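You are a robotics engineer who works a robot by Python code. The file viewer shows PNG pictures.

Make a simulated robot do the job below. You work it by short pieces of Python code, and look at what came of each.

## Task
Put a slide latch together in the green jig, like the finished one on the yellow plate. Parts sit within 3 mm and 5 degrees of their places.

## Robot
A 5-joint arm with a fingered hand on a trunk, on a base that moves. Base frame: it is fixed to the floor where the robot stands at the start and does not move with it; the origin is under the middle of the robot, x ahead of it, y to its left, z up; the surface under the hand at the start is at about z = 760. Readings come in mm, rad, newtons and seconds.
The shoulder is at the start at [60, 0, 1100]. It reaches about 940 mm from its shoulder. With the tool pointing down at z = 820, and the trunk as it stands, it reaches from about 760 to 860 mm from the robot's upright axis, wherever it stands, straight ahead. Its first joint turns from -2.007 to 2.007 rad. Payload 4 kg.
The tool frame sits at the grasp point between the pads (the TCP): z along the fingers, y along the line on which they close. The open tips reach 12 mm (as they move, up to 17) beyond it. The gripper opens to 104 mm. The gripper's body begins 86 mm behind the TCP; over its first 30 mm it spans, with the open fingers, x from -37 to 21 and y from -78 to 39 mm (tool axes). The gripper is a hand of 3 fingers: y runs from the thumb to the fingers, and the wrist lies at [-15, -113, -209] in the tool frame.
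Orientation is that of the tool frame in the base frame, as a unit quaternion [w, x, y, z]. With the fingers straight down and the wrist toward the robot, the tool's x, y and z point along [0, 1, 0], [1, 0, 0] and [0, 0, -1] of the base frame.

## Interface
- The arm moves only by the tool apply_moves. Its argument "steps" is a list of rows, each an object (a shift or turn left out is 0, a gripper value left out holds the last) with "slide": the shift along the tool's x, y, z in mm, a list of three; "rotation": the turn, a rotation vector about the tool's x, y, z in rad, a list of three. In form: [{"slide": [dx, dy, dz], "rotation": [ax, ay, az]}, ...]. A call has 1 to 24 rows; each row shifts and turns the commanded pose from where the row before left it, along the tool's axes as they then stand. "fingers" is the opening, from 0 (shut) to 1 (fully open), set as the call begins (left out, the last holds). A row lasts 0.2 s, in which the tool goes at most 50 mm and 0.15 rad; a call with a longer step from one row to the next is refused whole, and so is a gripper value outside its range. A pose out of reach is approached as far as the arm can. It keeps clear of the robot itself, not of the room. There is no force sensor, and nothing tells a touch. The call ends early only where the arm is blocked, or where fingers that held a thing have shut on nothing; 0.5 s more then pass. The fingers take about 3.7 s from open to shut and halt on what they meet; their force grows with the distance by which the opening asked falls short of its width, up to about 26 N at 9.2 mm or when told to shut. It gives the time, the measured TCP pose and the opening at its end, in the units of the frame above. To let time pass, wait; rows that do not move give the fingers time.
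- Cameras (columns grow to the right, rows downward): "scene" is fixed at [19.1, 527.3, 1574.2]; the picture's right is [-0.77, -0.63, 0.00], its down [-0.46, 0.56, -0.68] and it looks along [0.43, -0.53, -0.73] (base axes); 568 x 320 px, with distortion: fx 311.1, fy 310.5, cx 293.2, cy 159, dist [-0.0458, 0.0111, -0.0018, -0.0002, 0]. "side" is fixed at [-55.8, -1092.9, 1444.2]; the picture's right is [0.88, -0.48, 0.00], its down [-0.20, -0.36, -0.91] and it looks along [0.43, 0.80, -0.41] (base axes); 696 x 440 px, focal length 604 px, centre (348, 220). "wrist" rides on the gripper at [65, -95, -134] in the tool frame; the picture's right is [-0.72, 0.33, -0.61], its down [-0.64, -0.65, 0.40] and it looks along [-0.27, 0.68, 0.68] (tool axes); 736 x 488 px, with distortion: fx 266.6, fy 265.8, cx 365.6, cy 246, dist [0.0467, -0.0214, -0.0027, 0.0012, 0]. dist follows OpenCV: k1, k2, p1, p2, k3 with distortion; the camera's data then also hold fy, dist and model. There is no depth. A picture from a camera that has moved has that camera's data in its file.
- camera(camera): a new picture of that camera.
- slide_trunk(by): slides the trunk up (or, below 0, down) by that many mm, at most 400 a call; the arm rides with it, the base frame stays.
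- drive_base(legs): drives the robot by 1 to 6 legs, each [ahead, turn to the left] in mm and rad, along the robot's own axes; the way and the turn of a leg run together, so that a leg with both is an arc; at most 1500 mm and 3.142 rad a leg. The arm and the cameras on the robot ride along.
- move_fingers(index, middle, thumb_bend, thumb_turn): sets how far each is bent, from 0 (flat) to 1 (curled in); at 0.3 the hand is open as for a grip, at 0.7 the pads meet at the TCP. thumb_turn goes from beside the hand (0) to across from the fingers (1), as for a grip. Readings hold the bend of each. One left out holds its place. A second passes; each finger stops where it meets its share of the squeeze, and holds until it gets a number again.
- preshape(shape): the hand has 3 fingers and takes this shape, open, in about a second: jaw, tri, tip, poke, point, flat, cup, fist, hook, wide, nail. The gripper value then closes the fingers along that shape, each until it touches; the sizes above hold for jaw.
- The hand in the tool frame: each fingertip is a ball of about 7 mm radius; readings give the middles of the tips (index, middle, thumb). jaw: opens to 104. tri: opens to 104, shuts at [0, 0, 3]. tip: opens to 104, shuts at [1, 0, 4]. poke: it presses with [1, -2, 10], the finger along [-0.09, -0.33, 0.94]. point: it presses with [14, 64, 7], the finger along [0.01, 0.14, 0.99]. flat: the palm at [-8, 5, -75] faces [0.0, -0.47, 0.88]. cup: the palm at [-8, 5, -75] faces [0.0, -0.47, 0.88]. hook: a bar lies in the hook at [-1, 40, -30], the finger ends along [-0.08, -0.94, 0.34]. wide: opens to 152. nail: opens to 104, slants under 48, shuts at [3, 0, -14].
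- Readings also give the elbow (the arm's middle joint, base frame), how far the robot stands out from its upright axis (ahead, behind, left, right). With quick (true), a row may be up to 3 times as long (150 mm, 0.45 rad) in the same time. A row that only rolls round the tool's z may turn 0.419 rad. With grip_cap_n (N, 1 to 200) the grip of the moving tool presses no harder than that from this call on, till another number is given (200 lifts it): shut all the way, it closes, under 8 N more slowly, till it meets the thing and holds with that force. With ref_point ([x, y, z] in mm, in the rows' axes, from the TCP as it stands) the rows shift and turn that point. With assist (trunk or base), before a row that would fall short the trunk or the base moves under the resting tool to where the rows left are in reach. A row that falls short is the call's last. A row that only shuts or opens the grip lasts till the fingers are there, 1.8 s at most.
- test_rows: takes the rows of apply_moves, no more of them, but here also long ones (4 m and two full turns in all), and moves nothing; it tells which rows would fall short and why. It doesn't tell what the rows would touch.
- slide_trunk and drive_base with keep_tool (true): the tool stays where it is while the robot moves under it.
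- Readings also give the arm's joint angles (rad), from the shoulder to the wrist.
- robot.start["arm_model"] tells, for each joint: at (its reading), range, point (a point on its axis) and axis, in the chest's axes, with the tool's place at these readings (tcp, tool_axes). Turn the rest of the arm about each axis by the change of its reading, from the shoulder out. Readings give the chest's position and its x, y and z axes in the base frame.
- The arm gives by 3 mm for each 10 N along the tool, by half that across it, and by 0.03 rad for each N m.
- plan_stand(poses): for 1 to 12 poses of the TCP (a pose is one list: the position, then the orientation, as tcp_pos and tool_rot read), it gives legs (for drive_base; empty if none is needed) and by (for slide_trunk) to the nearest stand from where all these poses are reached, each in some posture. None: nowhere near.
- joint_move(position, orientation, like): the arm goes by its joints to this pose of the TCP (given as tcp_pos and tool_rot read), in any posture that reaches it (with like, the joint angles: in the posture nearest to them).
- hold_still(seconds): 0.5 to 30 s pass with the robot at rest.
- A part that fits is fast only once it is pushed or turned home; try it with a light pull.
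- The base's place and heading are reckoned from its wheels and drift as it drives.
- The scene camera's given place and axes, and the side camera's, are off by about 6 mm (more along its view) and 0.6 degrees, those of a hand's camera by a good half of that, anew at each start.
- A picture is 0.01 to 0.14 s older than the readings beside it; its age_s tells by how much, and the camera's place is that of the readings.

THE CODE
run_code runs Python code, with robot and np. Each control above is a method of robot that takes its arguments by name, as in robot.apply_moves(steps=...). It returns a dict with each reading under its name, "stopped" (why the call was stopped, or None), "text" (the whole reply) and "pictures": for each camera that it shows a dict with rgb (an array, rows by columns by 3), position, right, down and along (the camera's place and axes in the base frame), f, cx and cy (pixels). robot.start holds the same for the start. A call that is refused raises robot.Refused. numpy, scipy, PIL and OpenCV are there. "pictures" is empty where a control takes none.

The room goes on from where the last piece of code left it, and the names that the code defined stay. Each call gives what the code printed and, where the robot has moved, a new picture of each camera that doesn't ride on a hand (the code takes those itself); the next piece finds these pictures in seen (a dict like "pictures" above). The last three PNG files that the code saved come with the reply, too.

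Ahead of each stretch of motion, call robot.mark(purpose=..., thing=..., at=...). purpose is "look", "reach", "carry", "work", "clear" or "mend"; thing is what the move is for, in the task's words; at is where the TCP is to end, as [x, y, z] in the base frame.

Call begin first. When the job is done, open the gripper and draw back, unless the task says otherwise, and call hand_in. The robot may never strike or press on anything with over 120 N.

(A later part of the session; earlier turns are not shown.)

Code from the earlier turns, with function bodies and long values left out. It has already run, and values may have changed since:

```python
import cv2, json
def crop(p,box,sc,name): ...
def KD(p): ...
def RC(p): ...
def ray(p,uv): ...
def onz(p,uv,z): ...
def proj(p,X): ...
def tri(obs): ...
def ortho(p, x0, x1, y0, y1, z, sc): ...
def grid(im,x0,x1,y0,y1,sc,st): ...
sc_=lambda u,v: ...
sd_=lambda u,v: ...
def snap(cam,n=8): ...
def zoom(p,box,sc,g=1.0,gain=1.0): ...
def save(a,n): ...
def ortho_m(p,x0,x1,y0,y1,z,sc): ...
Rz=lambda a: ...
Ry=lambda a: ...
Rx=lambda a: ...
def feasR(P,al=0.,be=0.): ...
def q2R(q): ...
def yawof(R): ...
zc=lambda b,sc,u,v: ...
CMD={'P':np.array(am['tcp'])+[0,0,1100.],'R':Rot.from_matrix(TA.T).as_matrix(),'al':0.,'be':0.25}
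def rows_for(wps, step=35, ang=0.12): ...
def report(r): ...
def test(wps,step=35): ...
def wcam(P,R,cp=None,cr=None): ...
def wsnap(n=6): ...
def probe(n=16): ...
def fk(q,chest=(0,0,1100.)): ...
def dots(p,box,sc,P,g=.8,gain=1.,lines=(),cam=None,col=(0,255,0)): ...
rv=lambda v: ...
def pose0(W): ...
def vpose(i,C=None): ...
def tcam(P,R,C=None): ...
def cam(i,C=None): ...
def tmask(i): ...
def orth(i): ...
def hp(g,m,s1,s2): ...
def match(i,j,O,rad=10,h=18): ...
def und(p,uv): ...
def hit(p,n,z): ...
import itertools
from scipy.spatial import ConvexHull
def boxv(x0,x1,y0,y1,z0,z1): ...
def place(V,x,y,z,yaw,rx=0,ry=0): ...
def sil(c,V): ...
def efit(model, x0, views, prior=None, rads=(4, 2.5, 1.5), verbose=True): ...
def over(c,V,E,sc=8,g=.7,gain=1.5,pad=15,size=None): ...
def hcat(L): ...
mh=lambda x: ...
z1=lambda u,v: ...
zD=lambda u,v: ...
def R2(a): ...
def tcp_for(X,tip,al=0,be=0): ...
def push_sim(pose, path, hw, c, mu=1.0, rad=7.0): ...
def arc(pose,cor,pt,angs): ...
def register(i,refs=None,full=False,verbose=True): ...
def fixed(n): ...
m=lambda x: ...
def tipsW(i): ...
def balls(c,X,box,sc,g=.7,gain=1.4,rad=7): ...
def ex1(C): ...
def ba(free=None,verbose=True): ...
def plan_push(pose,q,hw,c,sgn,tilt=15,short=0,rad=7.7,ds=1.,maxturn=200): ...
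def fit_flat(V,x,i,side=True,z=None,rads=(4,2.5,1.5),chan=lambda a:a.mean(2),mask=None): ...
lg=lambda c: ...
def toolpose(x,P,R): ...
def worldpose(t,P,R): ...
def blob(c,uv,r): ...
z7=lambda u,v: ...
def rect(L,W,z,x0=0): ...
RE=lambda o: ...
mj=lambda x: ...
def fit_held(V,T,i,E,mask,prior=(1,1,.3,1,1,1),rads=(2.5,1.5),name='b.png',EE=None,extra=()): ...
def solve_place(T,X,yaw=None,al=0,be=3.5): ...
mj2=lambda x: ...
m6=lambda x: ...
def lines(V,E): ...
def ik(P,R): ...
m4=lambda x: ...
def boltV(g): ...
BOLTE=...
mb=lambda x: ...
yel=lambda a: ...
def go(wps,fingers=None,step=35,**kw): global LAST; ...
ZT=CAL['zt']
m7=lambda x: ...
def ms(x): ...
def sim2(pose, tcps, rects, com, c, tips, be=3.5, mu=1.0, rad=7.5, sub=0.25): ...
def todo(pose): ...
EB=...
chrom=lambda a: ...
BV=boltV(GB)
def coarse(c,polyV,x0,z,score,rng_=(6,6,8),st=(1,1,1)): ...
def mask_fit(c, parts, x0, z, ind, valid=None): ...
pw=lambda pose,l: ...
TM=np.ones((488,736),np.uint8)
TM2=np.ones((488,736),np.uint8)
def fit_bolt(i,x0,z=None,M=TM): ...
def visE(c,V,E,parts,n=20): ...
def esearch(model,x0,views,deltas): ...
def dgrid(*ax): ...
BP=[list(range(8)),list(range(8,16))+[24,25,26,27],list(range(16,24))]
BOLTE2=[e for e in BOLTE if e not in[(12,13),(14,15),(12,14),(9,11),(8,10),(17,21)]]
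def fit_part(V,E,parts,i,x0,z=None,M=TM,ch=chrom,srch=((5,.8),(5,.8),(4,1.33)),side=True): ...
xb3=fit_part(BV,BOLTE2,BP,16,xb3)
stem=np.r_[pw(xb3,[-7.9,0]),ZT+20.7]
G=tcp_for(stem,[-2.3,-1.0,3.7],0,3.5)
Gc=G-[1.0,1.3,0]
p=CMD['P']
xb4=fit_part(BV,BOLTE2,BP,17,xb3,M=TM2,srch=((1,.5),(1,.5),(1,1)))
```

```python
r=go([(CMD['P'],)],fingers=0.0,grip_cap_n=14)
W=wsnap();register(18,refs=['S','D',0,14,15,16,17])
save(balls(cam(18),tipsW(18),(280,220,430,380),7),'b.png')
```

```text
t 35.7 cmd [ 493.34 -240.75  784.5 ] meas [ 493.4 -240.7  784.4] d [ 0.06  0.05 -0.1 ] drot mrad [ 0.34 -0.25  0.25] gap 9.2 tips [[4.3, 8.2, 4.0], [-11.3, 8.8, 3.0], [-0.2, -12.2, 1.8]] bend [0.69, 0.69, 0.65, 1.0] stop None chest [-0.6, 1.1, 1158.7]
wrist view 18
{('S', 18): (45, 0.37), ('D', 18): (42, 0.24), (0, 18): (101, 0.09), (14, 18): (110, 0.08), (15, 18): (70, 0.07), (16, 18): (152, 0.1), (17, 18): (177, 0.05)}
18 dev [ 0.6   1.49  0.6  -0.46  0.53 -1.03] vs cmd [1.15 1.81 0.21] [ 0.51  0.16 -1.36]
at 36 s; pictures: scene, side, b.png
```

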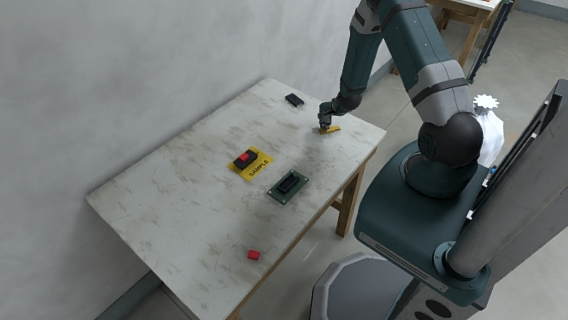

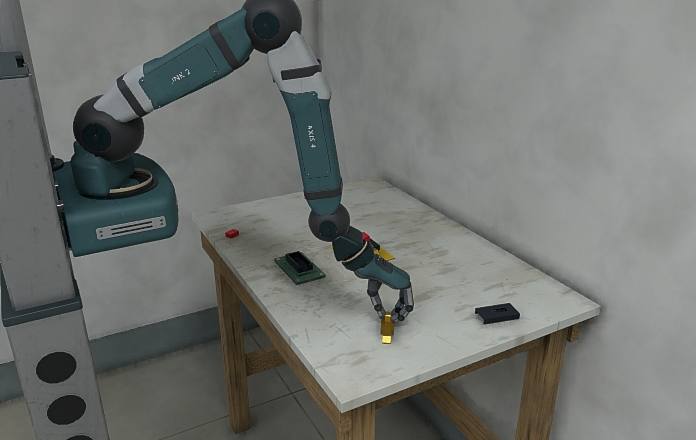

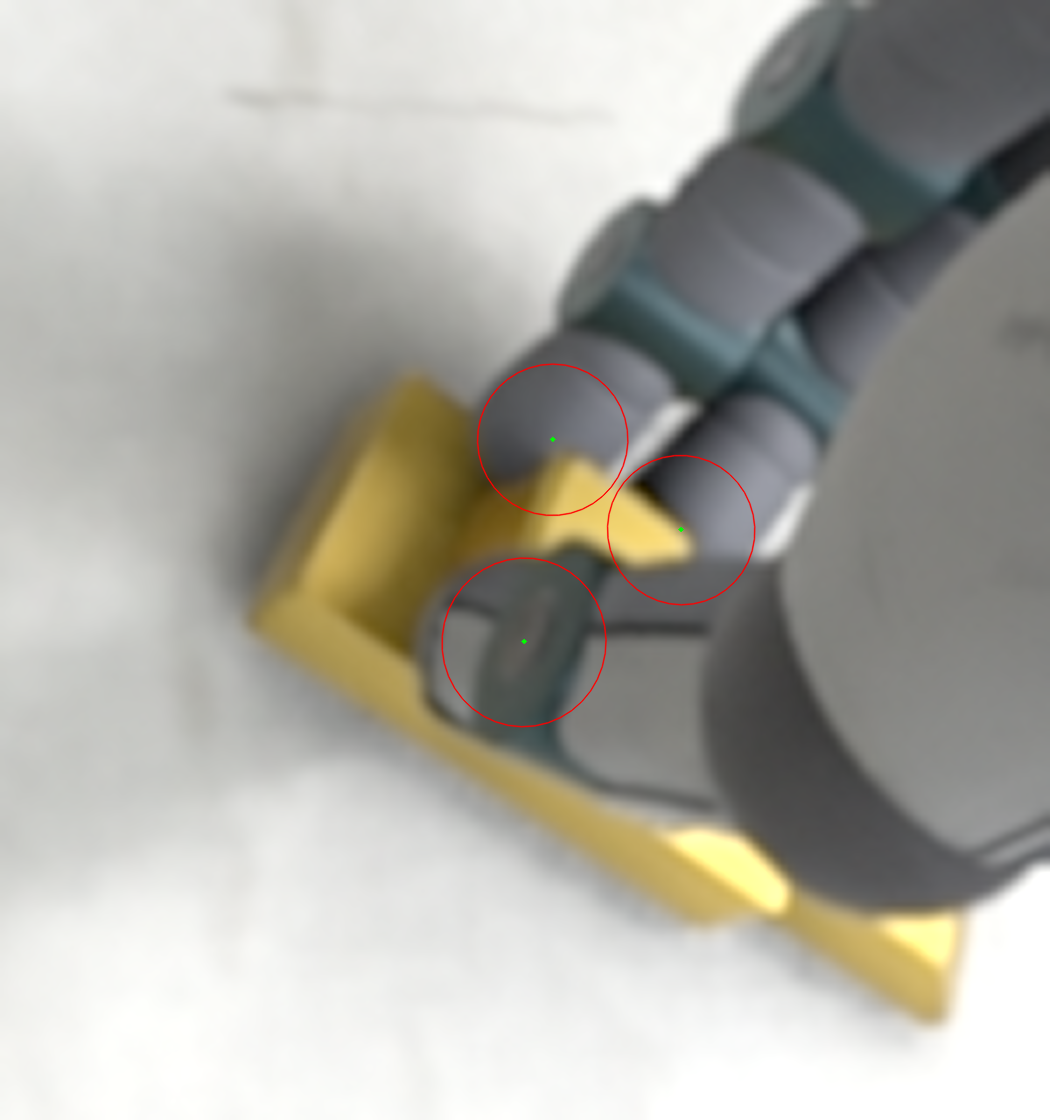

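```python
TM3=np.ones((488,736),np.uint8);zz=lambda u,v:zc((280,220),7,u,v)
cv2.fillPoly(TM3,[np.array([zz(*q) for q in[(405,640),(440,560),(580,530),(620,555),(770,550),(900,260),(1050,150),(1050,880),(950,925),(800,915),(720,840),(570,800),(430,715)]],np.int32)],0)
xb5=fit_part(BV,BOLTE2,BP,18,xb4,M=TM3,srch=((1.5,.5),(1.5,.5),(2,.7)))
TB=toolpose(np.r_[xb5[:2],ZT,xb5[2],0,0],*vpose(18));print(TB[0])
v,w=solve_place(TB,np.r_[430.5,51.7,792]);print(v,w)
p=CMD['P'];Hv=v[:3]
robot.mark(purpose='carry',thing='latch bolt',at=(Hv-[0,0,19]).round().tolist())
r=go([(p+[0,0,8],0,3.5,8),(p+[-2,8,28],),(p+[-10,40,48],),(Hv+[8,-55,24],),(Hv+[0,-8,16],),(Hv+[-1,0,6],)],step=38)
W=wsnap();register(19,refs=['S','D',7,8,12,13])
save(zoom(W,(215,200,440,420),5,.7,1.5),'b.png')
```

```text
coarse [ 487.93 -247.73 -125.16]
fit [ 487.93 -247.37 -124.55] sd [0.02 0.03 0.05] n 217 rms px 0.28
todo -2.0085334429716113 [array([-15.03,   8.91,  21.01]), array([ 0.62,  9.19, 21.06]), array([-10.83, -11.58,  22.94])]
[-12.17  -0.39  24.05]
[430.5   62.38 816.75  -0.     3.5 ] [430.5   51.7  792.   273.29   0.02  -0.01]
t 38.8 cmd [429.5   62.38 822.75] meas [430.8  61.8 823.6] d [ 1.3  -0.58  0.85] drot mrad [-1.14 -1.68  1.49] gap 8.0 tips [[4.3, 8.2, 4.0], [-10.6, 8.4, 4.1], [0.3, -13.2, 2.9]] bend [0.7, 0.69, 0.65, 1.0] stop None chest [-0.7, 1.2, 1158.7]
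wrist view 19
{('S', 19): (114, 0.24), ('D', 19): (88, 0.34), (7, 19): (312, 0.1), (8, 19): (268, 0.12), (12, 19): (317, 0.11), (13, 19): (138, 0.13)}
19 dev [-0.26 -0.79 -0.04 -0.23 -0.23 -1.14] vs cmd [ 1.23 -1.23  0.1 ] [-1.51 -2.79 -0.27]
at 39 s; pictures: scene, side, a.png, b.png
```

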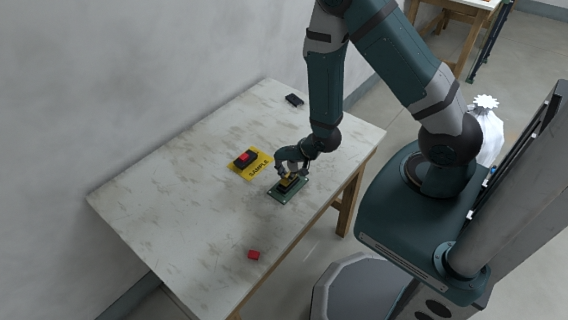

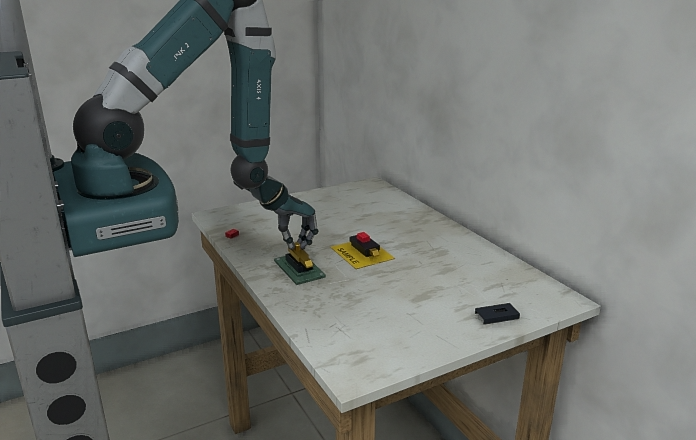

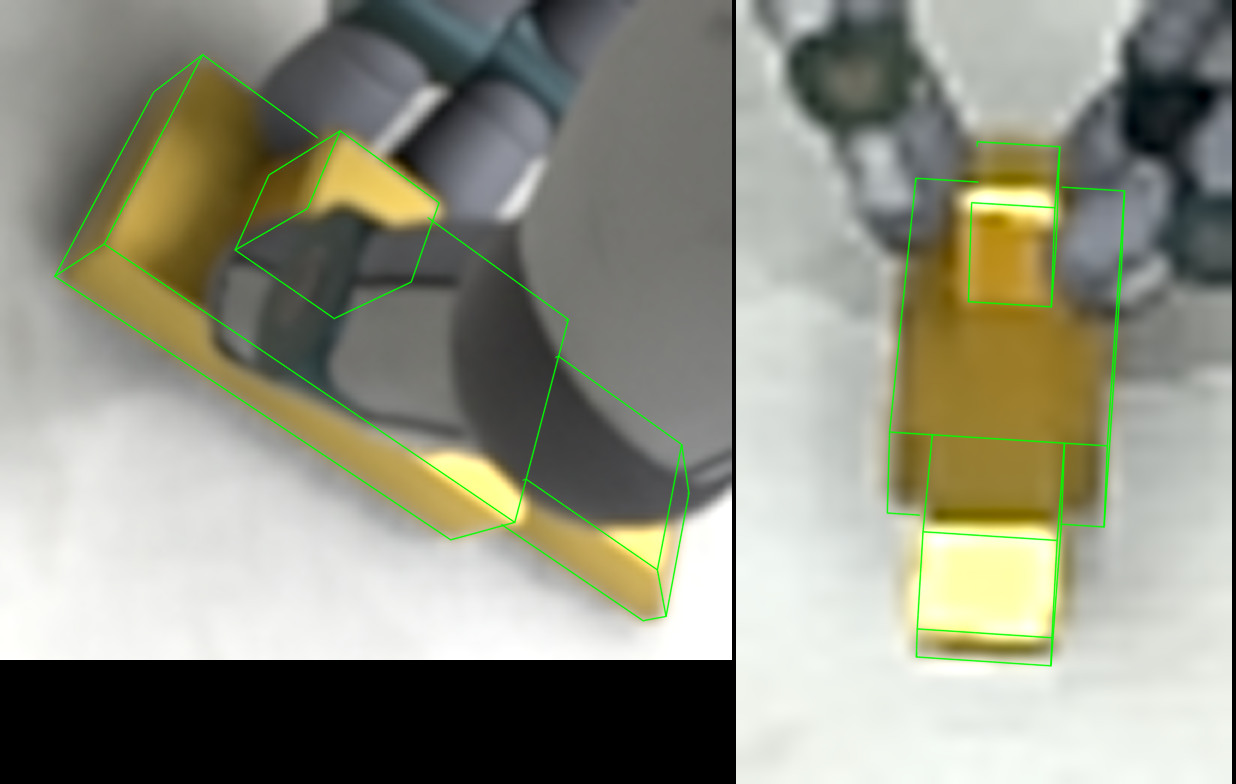

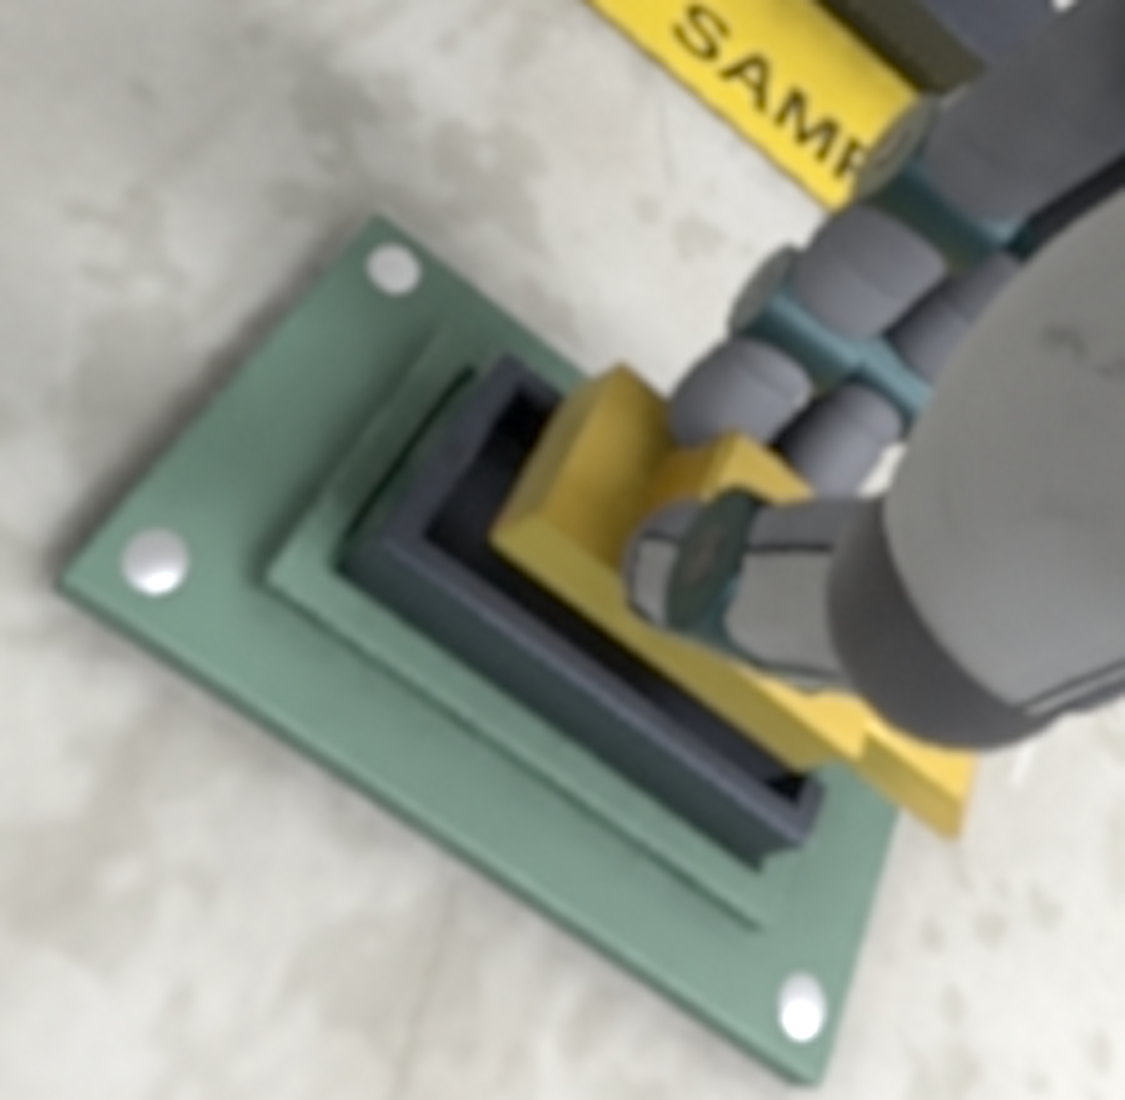

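```python
c=cam(19);cD=fixed('D');m6b=lambda x:place(BV,*x)
x0=worldpose(TB,*vpose(19));print(x0)
def selE(E,bad):return [e for e in E if tuple(e[:2]) not in bad]
Ew=selE(visE(c,m6b(x0),BOLTE2,BP),[(16,18),(18,19),(16,17),(17,19),(1,3)])
ch1=lambda a:a[...,0]-a[...,2]
xa=efit(m6b,x0,[(c,c['f32'],Ew,TM3)],prior=[1,1,.3,2,2,2],rads=(2,1.5))
Ed=[(0,4,.4,1),(8,12),(12,24),(24,26),(11,15),(15,27),(3,7,.7,1)]
xa2=efit(m6b,x0,[(c,c['f32'],Ew,TM3),(cD,cD['f32'],Ed,None)],prior=[1,1,.3,2,2,2],rads=(2,1.5))
xa3=efit(m6b,x0,[(c,c['f32'],Ew,TM3)],prior=[1,1,.01,2,.01,.01],rads=(2,1.5))
mH=lambda x:place(boxv(-37.6,37.6,-17.6,17.6,-19.3,0),x[0],x[1],786.8,x[2])
xH2=efit(mH,[430.5,51.7,270.9],[(c,c['f32'],[(1,3),(3,7,0,.2),(1,5),(5,7,0,.25)],None)],rads=(2,1.5))
V=m6b(xa);Vh=mH(xH2)
save(hcat([dots(c,(275,255,420,380),7,[],.7,1.5,lines(V,[e for e in Ew])+lines(Vh,[(1,3),(3,7),(1,5),(5,7)])),dots(cD,(280,235,325,280),16,[],.7,1.5,lines(V,visE(cD,V,BOLTE2,BP))+lines(Vh,[(1,5),(5,7),(6,7)]))]),'a.png')
```

```text
[430.77  50.4  798.13 273.32   0.11  -0.17]
fit [430.22  51.52 798.13 272.91  -0.51  -0.81] sd [0.13 0.08 0.21 0.19 0.31 0.22] n 126 rms px 0.36
fit [430.16  51.5  798.1  272.72  -0.6   -0.85] sd [0.13 0.08 0.21 0.18 0.31 0.22] n 141 rms px 0.38
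fit [430.28  51.57 798.13 273.1    0.11  -0.17] sd [0.04 0.04 0.01 0.12 0.01 0.01] n 125 rms px 0.36
fit [430.35  51.38 270.57] sd [0.03 0.07 0.07] n 108 rms px 0.14
at 39 s; pictures: a.png
```

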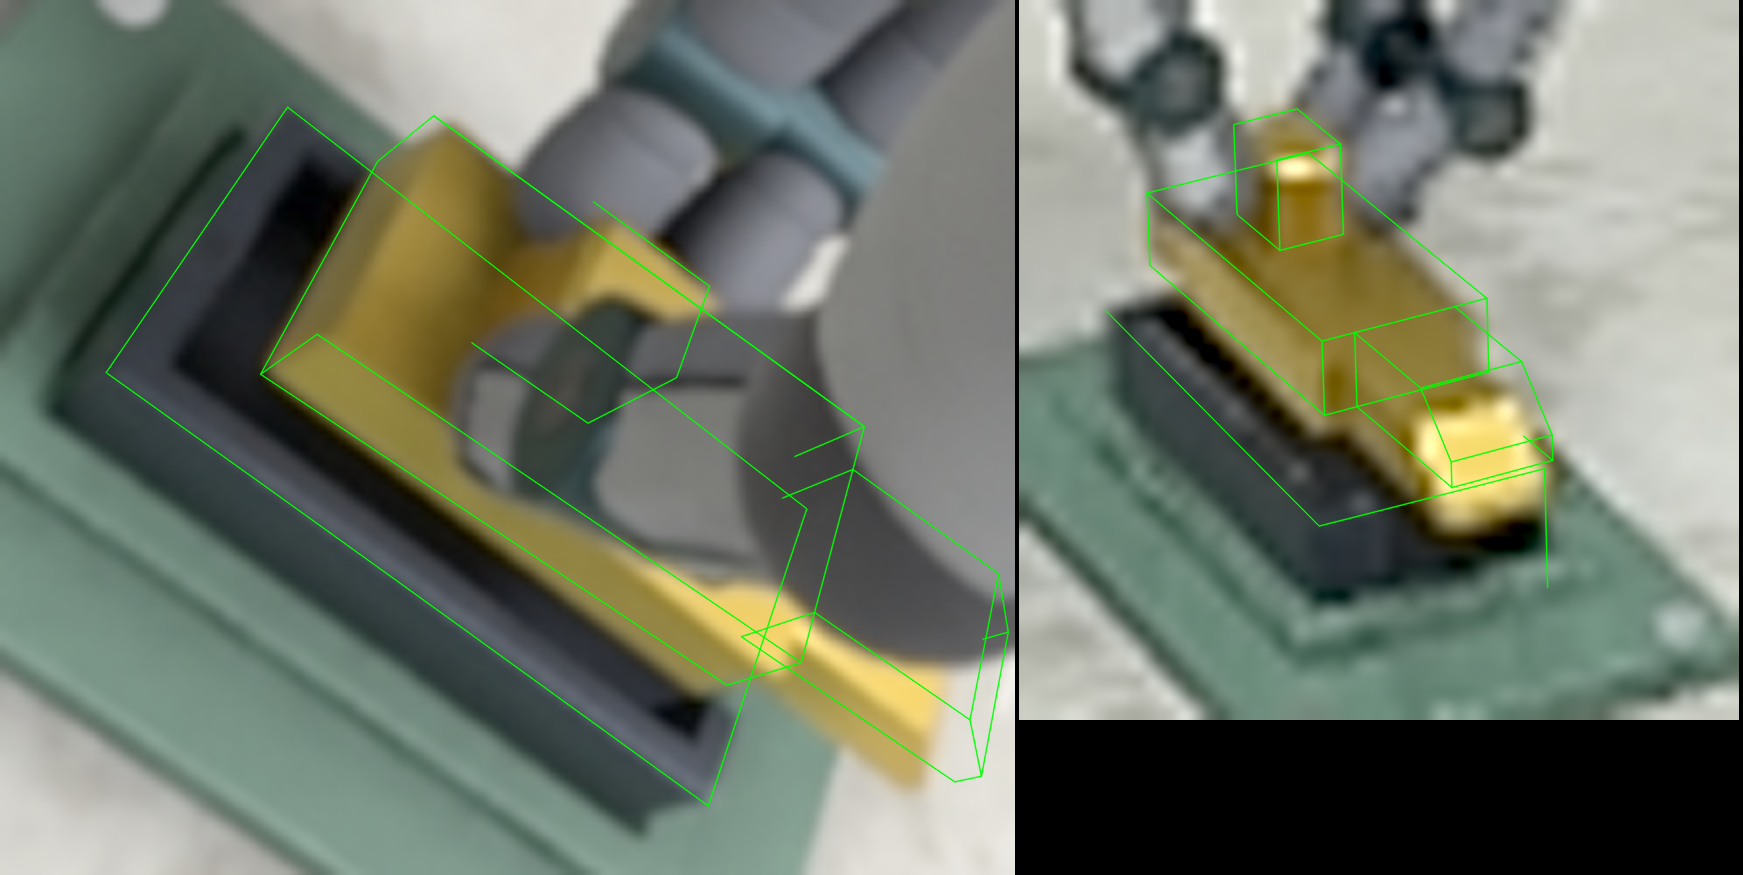

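```python
gp=np.array([-7.9,0,21.5]);mg=lambda x:place(BV-gp,*x)
xg0=np.r_[place(gp,*x0),x0[3:]]
xg=esearch(mg,xg0+[0,0,0,0,0,5],[(c,c['f32'],Ew,TM3)],dgrid((1,.5),(1,.5),(0,1),(2,1),(2,2),(4,1)));print(xg0,xg)
Ew=selE(visE(c,mg(xg),BOLTE2,BP),[(16,18),(18,19),(16,17),(17,19),(1,3)])
xg1=efit(mg,xg,[(c,c['f32'],Ew,TM3)],prior=[1,1,.5,2,2,2],rads=(2,1.5))
xg2=efit(mg,xg,[(c,c['f32'],Ew,TM3),(cD,cD['f32'],Ed,None)],prior=[1,1,.5,2,2,2],rads=(2,1.5))
V=mg(xg1)
save(hcat([dots(c,(275,255,420,380),7,[],.7,1.5,lines(V,[e for e in Ew])+lines(Vh,[(1,3),(3,7),(1,5),(5,7)])),dots(cD,(280,235,325,280),16,[],.7,1.5,lines(V,visE(cD,V,BOLTE2,BP))+lines(Vh,[(1,5),(5,7),(6,7)]))]),'a.png')
Wn=snap('wrist',4);print(np.abs(Wn['f32']-c['f32'])[330:380,370:420].max())
```

```text
[430.27  58.35 819.61 273.32   0.11  -0.17] [429.27  57.85 819.61 272.32   0.11   5.83]
fit [429.35  57.96 819.75 273.25  -0.94   5.94] sd [0.15 0.06 0.23 0.1  0.19 0.15] n 201 rms px 0.25
fit [429.25  57.98 819.91 273.29  -0.9    6.02] sd [0.14 0.06 0.22 0.1  0.19 0.15] n 224 rms px 0.24
6.5833282
at 39 s; pictures: a.png
```

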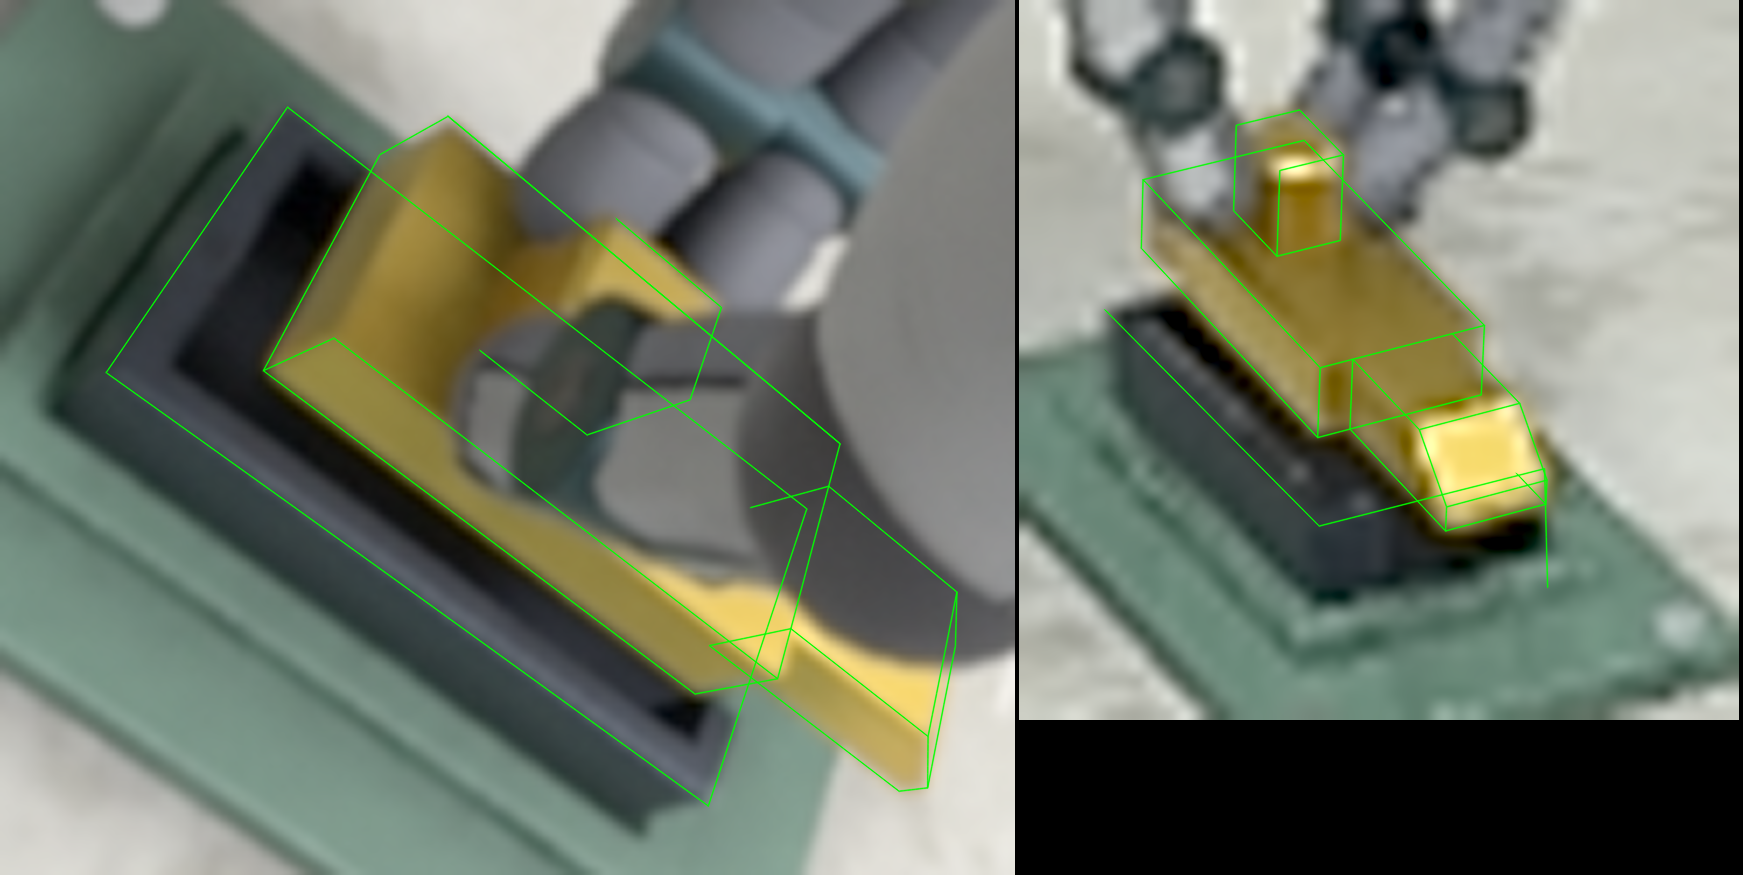

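```python
def gridpose(xg):return xg
P,R=vpose(19);TG=toolpose(xg2,P,R);off=P-CMD['P']
HC=np.array([430.4,51.5]);HY=270.7
def bolt_rel(xg):
    V=place(np.array([[-27.9,0,0],[27.9,0,0],[37,0,0]])-gp,*xg);return np.c_[(V[:,:2]-HC)@R2(HY),V[:,2]]
tgt=np.r_[HC+R2(HY)@[-7.5,0.3],815.8]
v,w=solve_place(TG,tgt,al=0,be=5.2);print(v,w,bolt_rel(w))
r=go([(v[:3]-off,0,5.2)])
W=wsnap();register(20,refs=['S','D',7,8,12,13,19])
def meas_bolt(i,TG,extra=()):
    c=cam(i);cD=fixed('D');x0=worldpose(TG,*vpose(i));print('pred',x0)
    Ew=selE(visE(c,mg(x0),BOLTE2,BP),[(16,18),(18,19),(16,17),(17,19),(1,3)]+list(extra))
    x=efit(mg,x0,[(c,c['f32'],Ew,TM3)],prior=[1,1,.2,2,1,2],rads=(2.5,1.5))
    xH2=efit(mH,[430.5,51.7,270.9],[(c,c['f32'],[(1,3),(3,7,0,.2),(1,5)],None)],rads=(2,1.5))
    V=mg(x);Vh=mH(xH2)
    save(hcat([dots(c,(275,245,420,380),7,[],.7,1.5,lines(V,[e for e in Ew])+lines(Vh,[(1,3),(3,7),(1,5),(5,7)])),dots(cD,(280,235,325,280),16,[],.7,1.5,lines(V,visE(cD,V,BOLTE2,BP))+lines(Vh,[(1,5),(5,7),(6,7)]))]),'a.png')
    print(bolt_rel(x));return x,toolpose(x,*vpose(i))
xg3,TG3=meas_bolt(20,TG)
```

```text
[432.23  62.   818.84  -0.     5.2 ] [430.61  59.   815.8  270.74  -0.95   7.88] [[-30.26  -0.02 797.25]
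 [ 25.02  -0.11 789.6 ]
 [ 34.03  -0.13 788.35]]
t 39.5 cmd [431.    63.23 818.73] meas [432.3  62.8 818.9] d [ 1.3  -0.43  0.17] drot mrad [ 0.21 -0.23 -0.21] gap 8.0 tips [[4.3, 8.2, 4.0], [-10.6, 8.4, 4.1], [0.3, -13.2, 2.9]] bend [0.7, 0.69, 0.65, 1.0] stop None chest [-0.7, 1.2, 1158.7]
wrist view 20
{('S', 20): (108, 0.25), ('D', 20): (81, 0.33), (7, 20): (320, 0.11), (8, 20): (275, 0.1), (12, 20): (320, 0.1), (13, 20): (146, 0.12), (19, 20): (351, 0.09)}
20 dev [ 0.68  0.08  0.6   0.09 -1.1  -1.48] vs cmd [ 1.7  -0.09 -0.13] [ 0.98 -0.37  1.22]
pred [431.08  60.14 815.57 270.88  -1.01   7.86]
fit [431.03  60.11 815.62 270.95  -0.88   8.  ] sd [0.11 0.06 0.16 0.09 0.19 0.13] n 202 rms px 0.25
fit [430.33  51.42 270.58] sd [0.03 0.11 0.07] n 101 rms px 0.12
[[-31.4    0.35 797.11]
 [ 23.85   0.47 789.35]
 [ 32.87   0.49 788.08]]
at 39 s; pictures: scene, side, a.png
```

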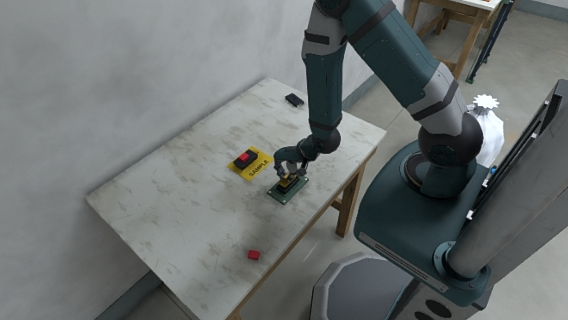

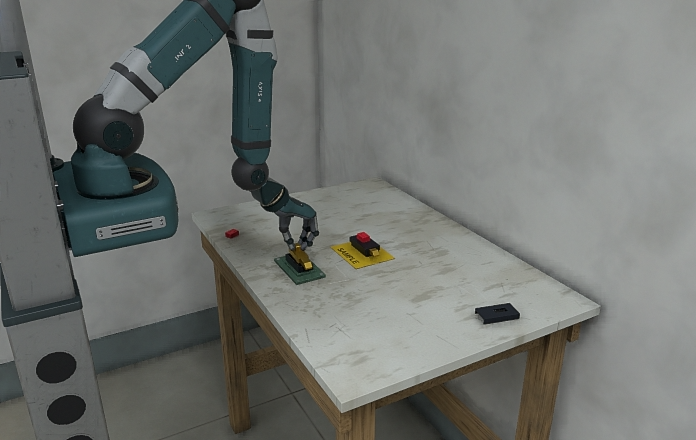

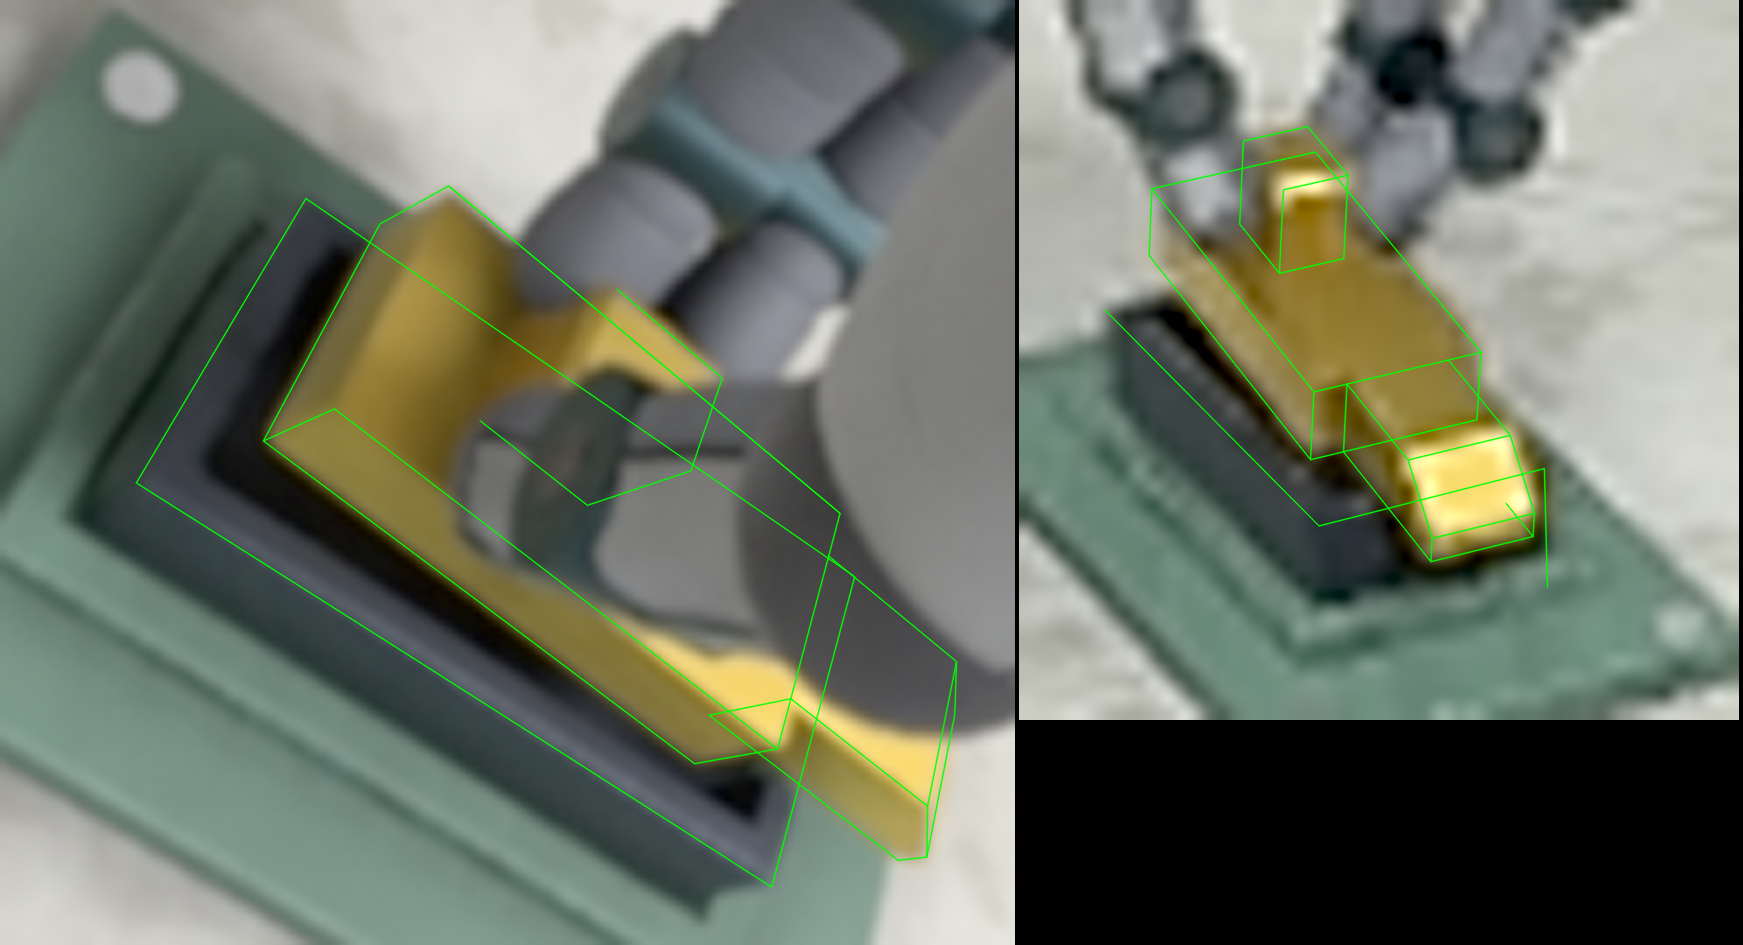

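```python
p=CMD['P']
r=go([(p+[-.4,-1.0,-3],),(p+[-.4,-1.6,-13],)],step=4)
W=wsnap();register(21,refs=['S','D',7,8,12,19,20])
xg4,TG4=meas_bolt(21,TG3,extra=[(0,4),(0,2),(8,12),(0,1),(4,5),(4,6)])
```

```text
t 40.6 cmd [430.6   61.63 805.73] meas [431.   61.6 804.2] d [ 0.4  -0.03 -1.53] drot mrad [-0.83 -1.64 -4.38] gap 8.0 tips [[4.3, 8.2, 4.0], [-10.6, 8.4, 4.1], [0.3, -13.2, 2.9]] bend [0.7, 0.69, 0.65, 1.0] stop None chest [-0.4, 1.2, 1158.7]
wrist view 21
{('S', 21): (99, 0.29), ('D', 21): (71, 0.38), (7, 21): (299, 0.11), (8, 21): (289, 0.1), (12, 21): (318, 0.11), (19, 21): (322, 0.11), (20, 21): (330, 0.1)}
21 dev [ 0.77 -0.35  0.4   0.99  0.37  0.56] vs cmd [ 1.07  0.05 -0.55] [ 0.38 -2.42 -2.63]
pred [430.    58.64 802.19 270.93  -0.83   7.88]
fit [429.64  57.62 802.47 271.11   0.68   8.11] sd [0.11 0.15 0.17 0.13 0.28 0.18] n 106 rms px 0.3
fit [430.33  51.16 270.6 ] sd [0.03 0.09 0.08] n 104 rms px 0.18
[[-28.96  -0.63 784.  ]
 [ 26.28  -0.14 776.13]
 [ 35.29  -0.06 774.85]]
at 41 s; pictures: scene, side, a.png
```

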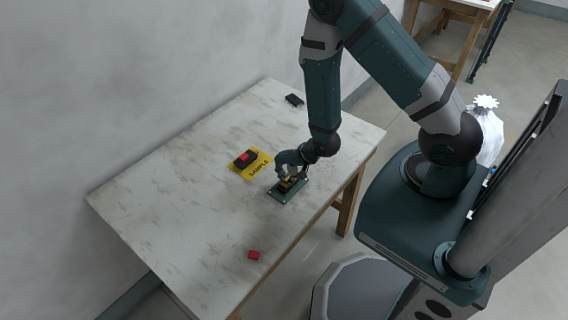

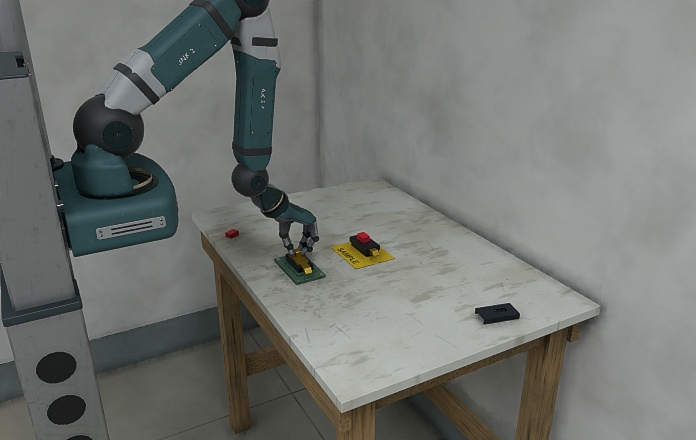

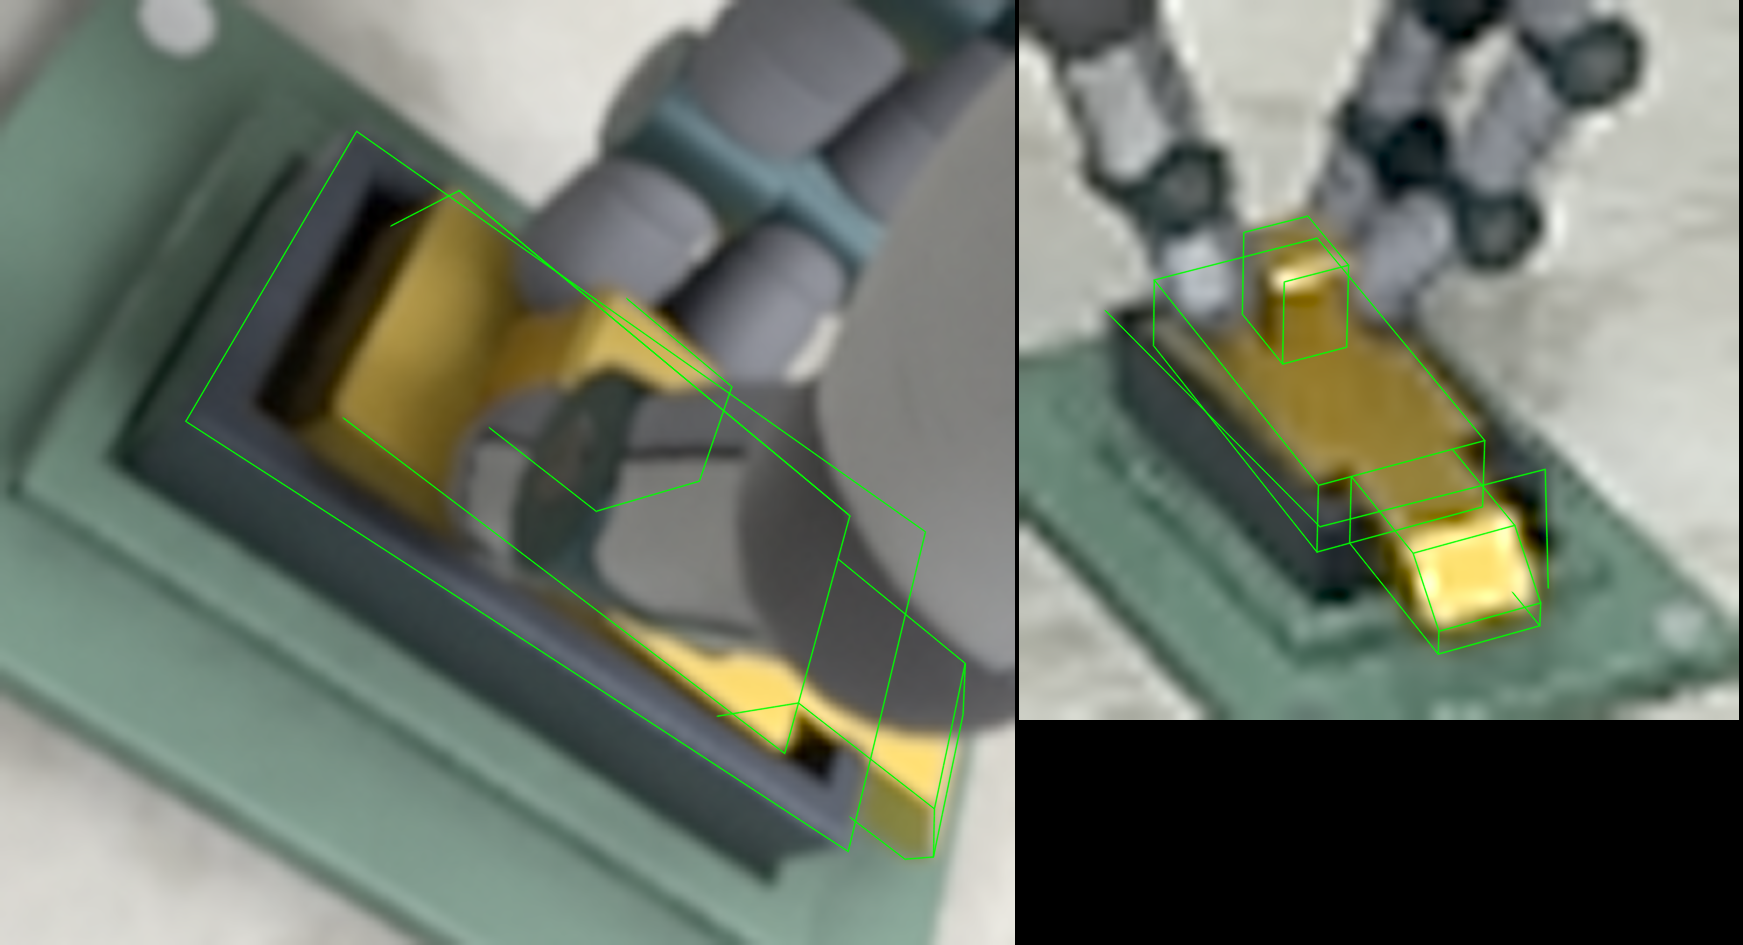

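```python
p=CMD['P']
r=go([(p+[.3,.8,-6.6],)],step=2.3)
W=wsnap();register(22,refs=['S','D',7,8,12,20,21])
c=cam(22);cD=fixed('D');V=place(BV,*HC,773.3,HY)
save(hcat([dots(c,(275,235,420,370),7,[],.7,1.5,lines(V,[(1,3),(1,5),(3,7),(9,13),(25,27),(19,23)])),dots(cD,(280,235,325,280),16,[],.7,1.5,lines(V,[(1,5),(3,7),(9,13),(25,27),(24,26),(21,23),(13,15)]))]),'a.png')
```

```text
t 41.7 cmd [430.9   62.43 799.13] meas [431.6  62.3 799.6] d [ 0.7  -0.13  0.47] drot mrad [ 1.81 -1.65 -2.23] gap 8.2 tips [[4.3, 8.2, 4.0], [-10.0, 8.6, 3.4], [0.3, -13.2, 2.9]] bend [0.7, 0.7, 0.65, 1.0] stop None chest [-0.7, 1.3, 1158.7]
wrist view 22
{('S', 22): (94, 0.24), ('D', 22): (67, 0.32), (7, 22): (278, 0.13), (8, 22): (278, 0.09), (12, 22): (306, 0.11), (20, 22): (317, 0.1), (21, 22): (326, 0.09)}
22 dev [ 0.42 -0.25  0.1  -0.77 -0.49  0.16] vs cmd [0.94 0.06 0.63] [ 0.53 -2.32 -2.23]
at 42 s; pictures: scene, side, a.png
```

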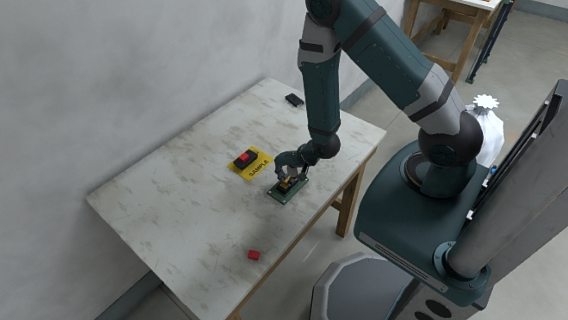

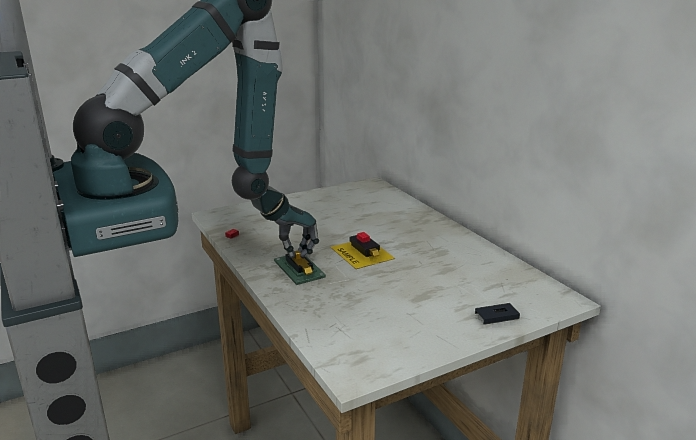

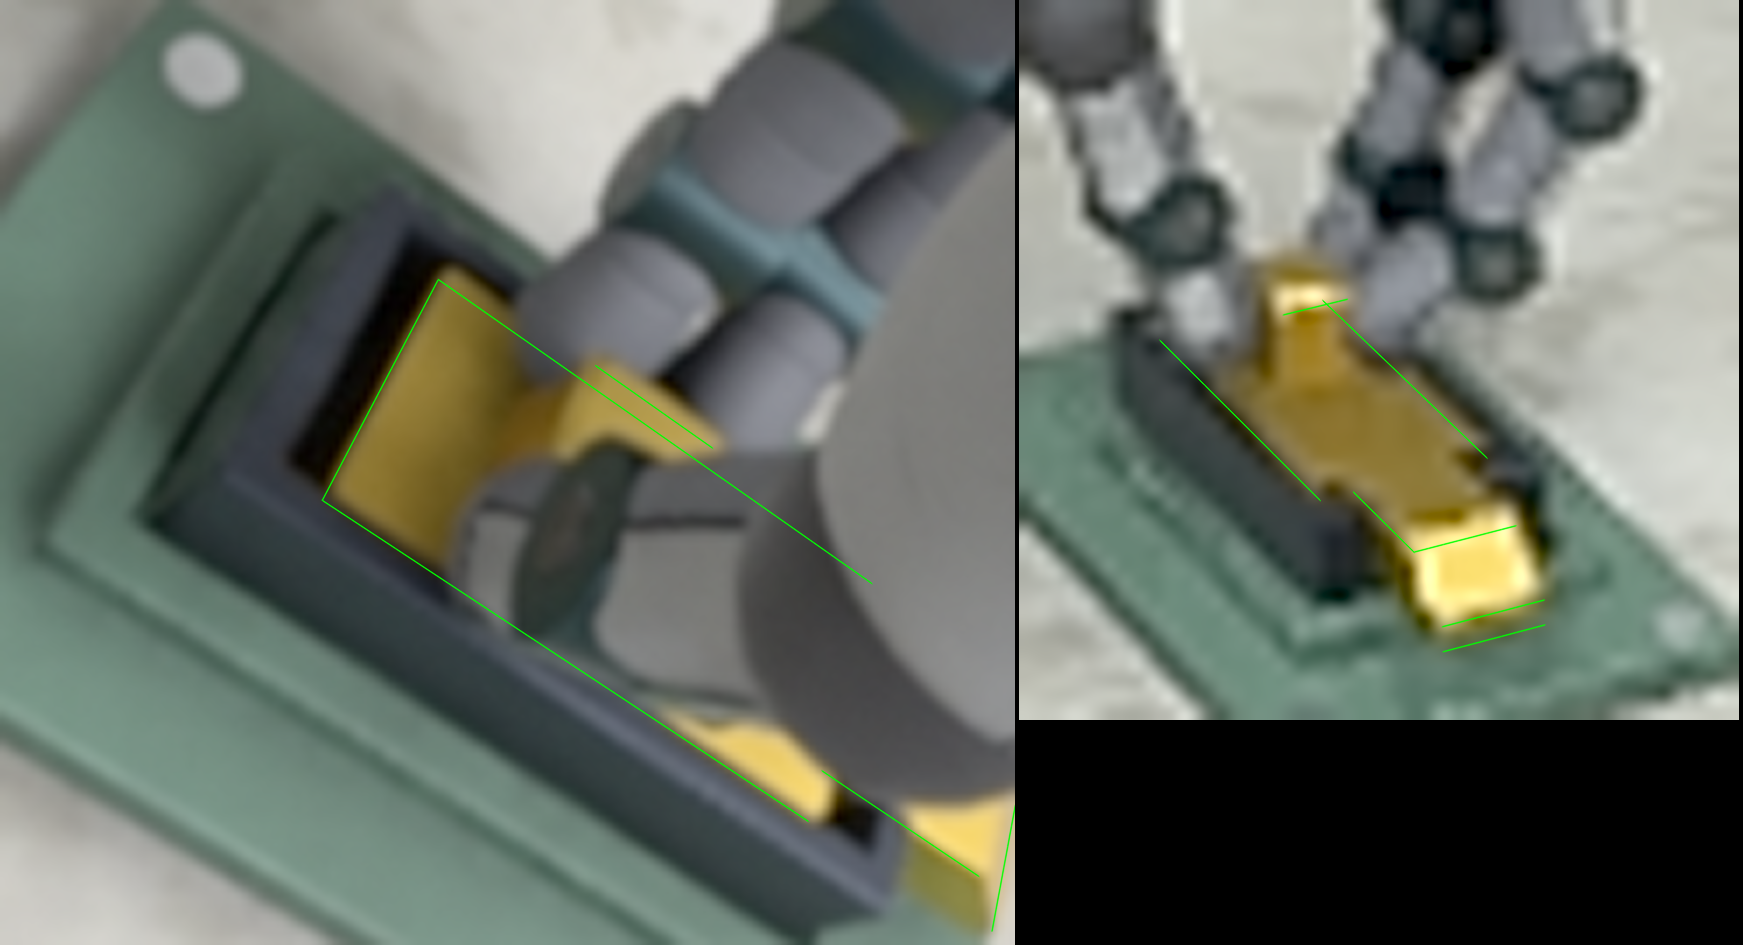

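```python
p=CMD['P']
robot.mark(purpose='clear',thing='latch bolt',at=[436,50,835])
r=go([(p+[0,0,-.7],)],fingers=0.25)
r=go([(p+[0,0,14],),(p+[5,-12,36],0,3.5)],fingers=0.8,step=30)
robot.mark(purpose='reach',thing='latch cover',at=[690,-330,775])
r=go([([470,-30,858],0,3.5)],step=35)
W=wsnap();register(23,refs=['S','D',1,7,12,13,19,20])
c=cam(23);cD=fixed('D')
m4=lambda x:place(BV,*x)
xB=efit(m4,[*HC,774,HY,0,0],[(c,chrom(c['f32']),[(1,3),(1,5),(3,7),(9,13),(11,15),(25,27),(5,7,0,.2),(5,7,.8,1),(13,25),(15,27)],None)],prior=[1,1,2,1,.1,2],rads=(3,2,1.5));V=m4(xB)
save(hcat([dots(c,(60,260,300,420),5,[],.7,1.5,lines(V,visE(c,V,BOLTE,BP))),dots(cD,(280,235,325,280),14,[],.7,1.5,lines(V,[(1,5),(3,7),(9,13),(25,27),(24,26),(21,23),(13,15),(17,19)]))]),'a.png')
```

```text
t 43.2 cmd [430.9   62.43 798.43] meas [431.9  63.1 798.6] d [1.   0.67 0.17] drot mrad [ 1.81 -1.65 -2.23] gap 29.2 tips [[6.6, 20.3, 3.6], [-10.9, 20.1, 3.5], [0.1, -22.1, 4.1]] bend [0.6, 0.6, 0.58, 1.0] stop None chest [-0.6, 1.2, 1158.7]
t 44.1 cmd [435.9   50.43 835.13] meas [436.   51.3 834.6] d [ 0.1   0.87 -0.53] drot mrad [1.23 2.59 2.24] gap 81.3 tips [[6.1, 47.6, 4.5], [-10.9, 47.8, 3.8], [-0.3, -49.7, 2.3]] bend [0.38, 0.38, 0.39, 0.99] stop None chest [-0.5, 1.4, 1158.6]
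t 45.2 cmd [470. -30. 858.] meas [469.8 -28.8 856.1] d [-0.2  1.2 -1.9] drot mrad [-2.39 -1.13 -4.95] gap 81.4 tips [[6.1, 47.6, 4.5], [-10.8, 49.2, 4.0], [-0.3, -49.7, 2.3]] bend [0.38, 0.38, 0.39, 0.99] stop None chest [-0.7, 1.4, 1158.7]
wrist view 23
{('S', 23): (62, 0.27), ('D', 23): (47, 0.23), (1, 23): (100, 0.13), (7, 23): (157, 0.14), (12, 23): (163, 0.13), (13, 23): (271, 0.08), (19, 23): (152, 0.15), (20, 23): (155, 0.14)}
23 dev [-0.07  0.61  0.43  1.06  0.34  0.55] vs cmd [-0.03  1.93 -1.51] [-0.9  -1.38 -4.36]
fit [429.75  51.92 779.34 270.25   0.08   3.06] sd [0.04 0.03 0.17 0.06 0.1  0.23] n 267 rms px 0.2
at 45 s; pictures: scene, side, a.png
```

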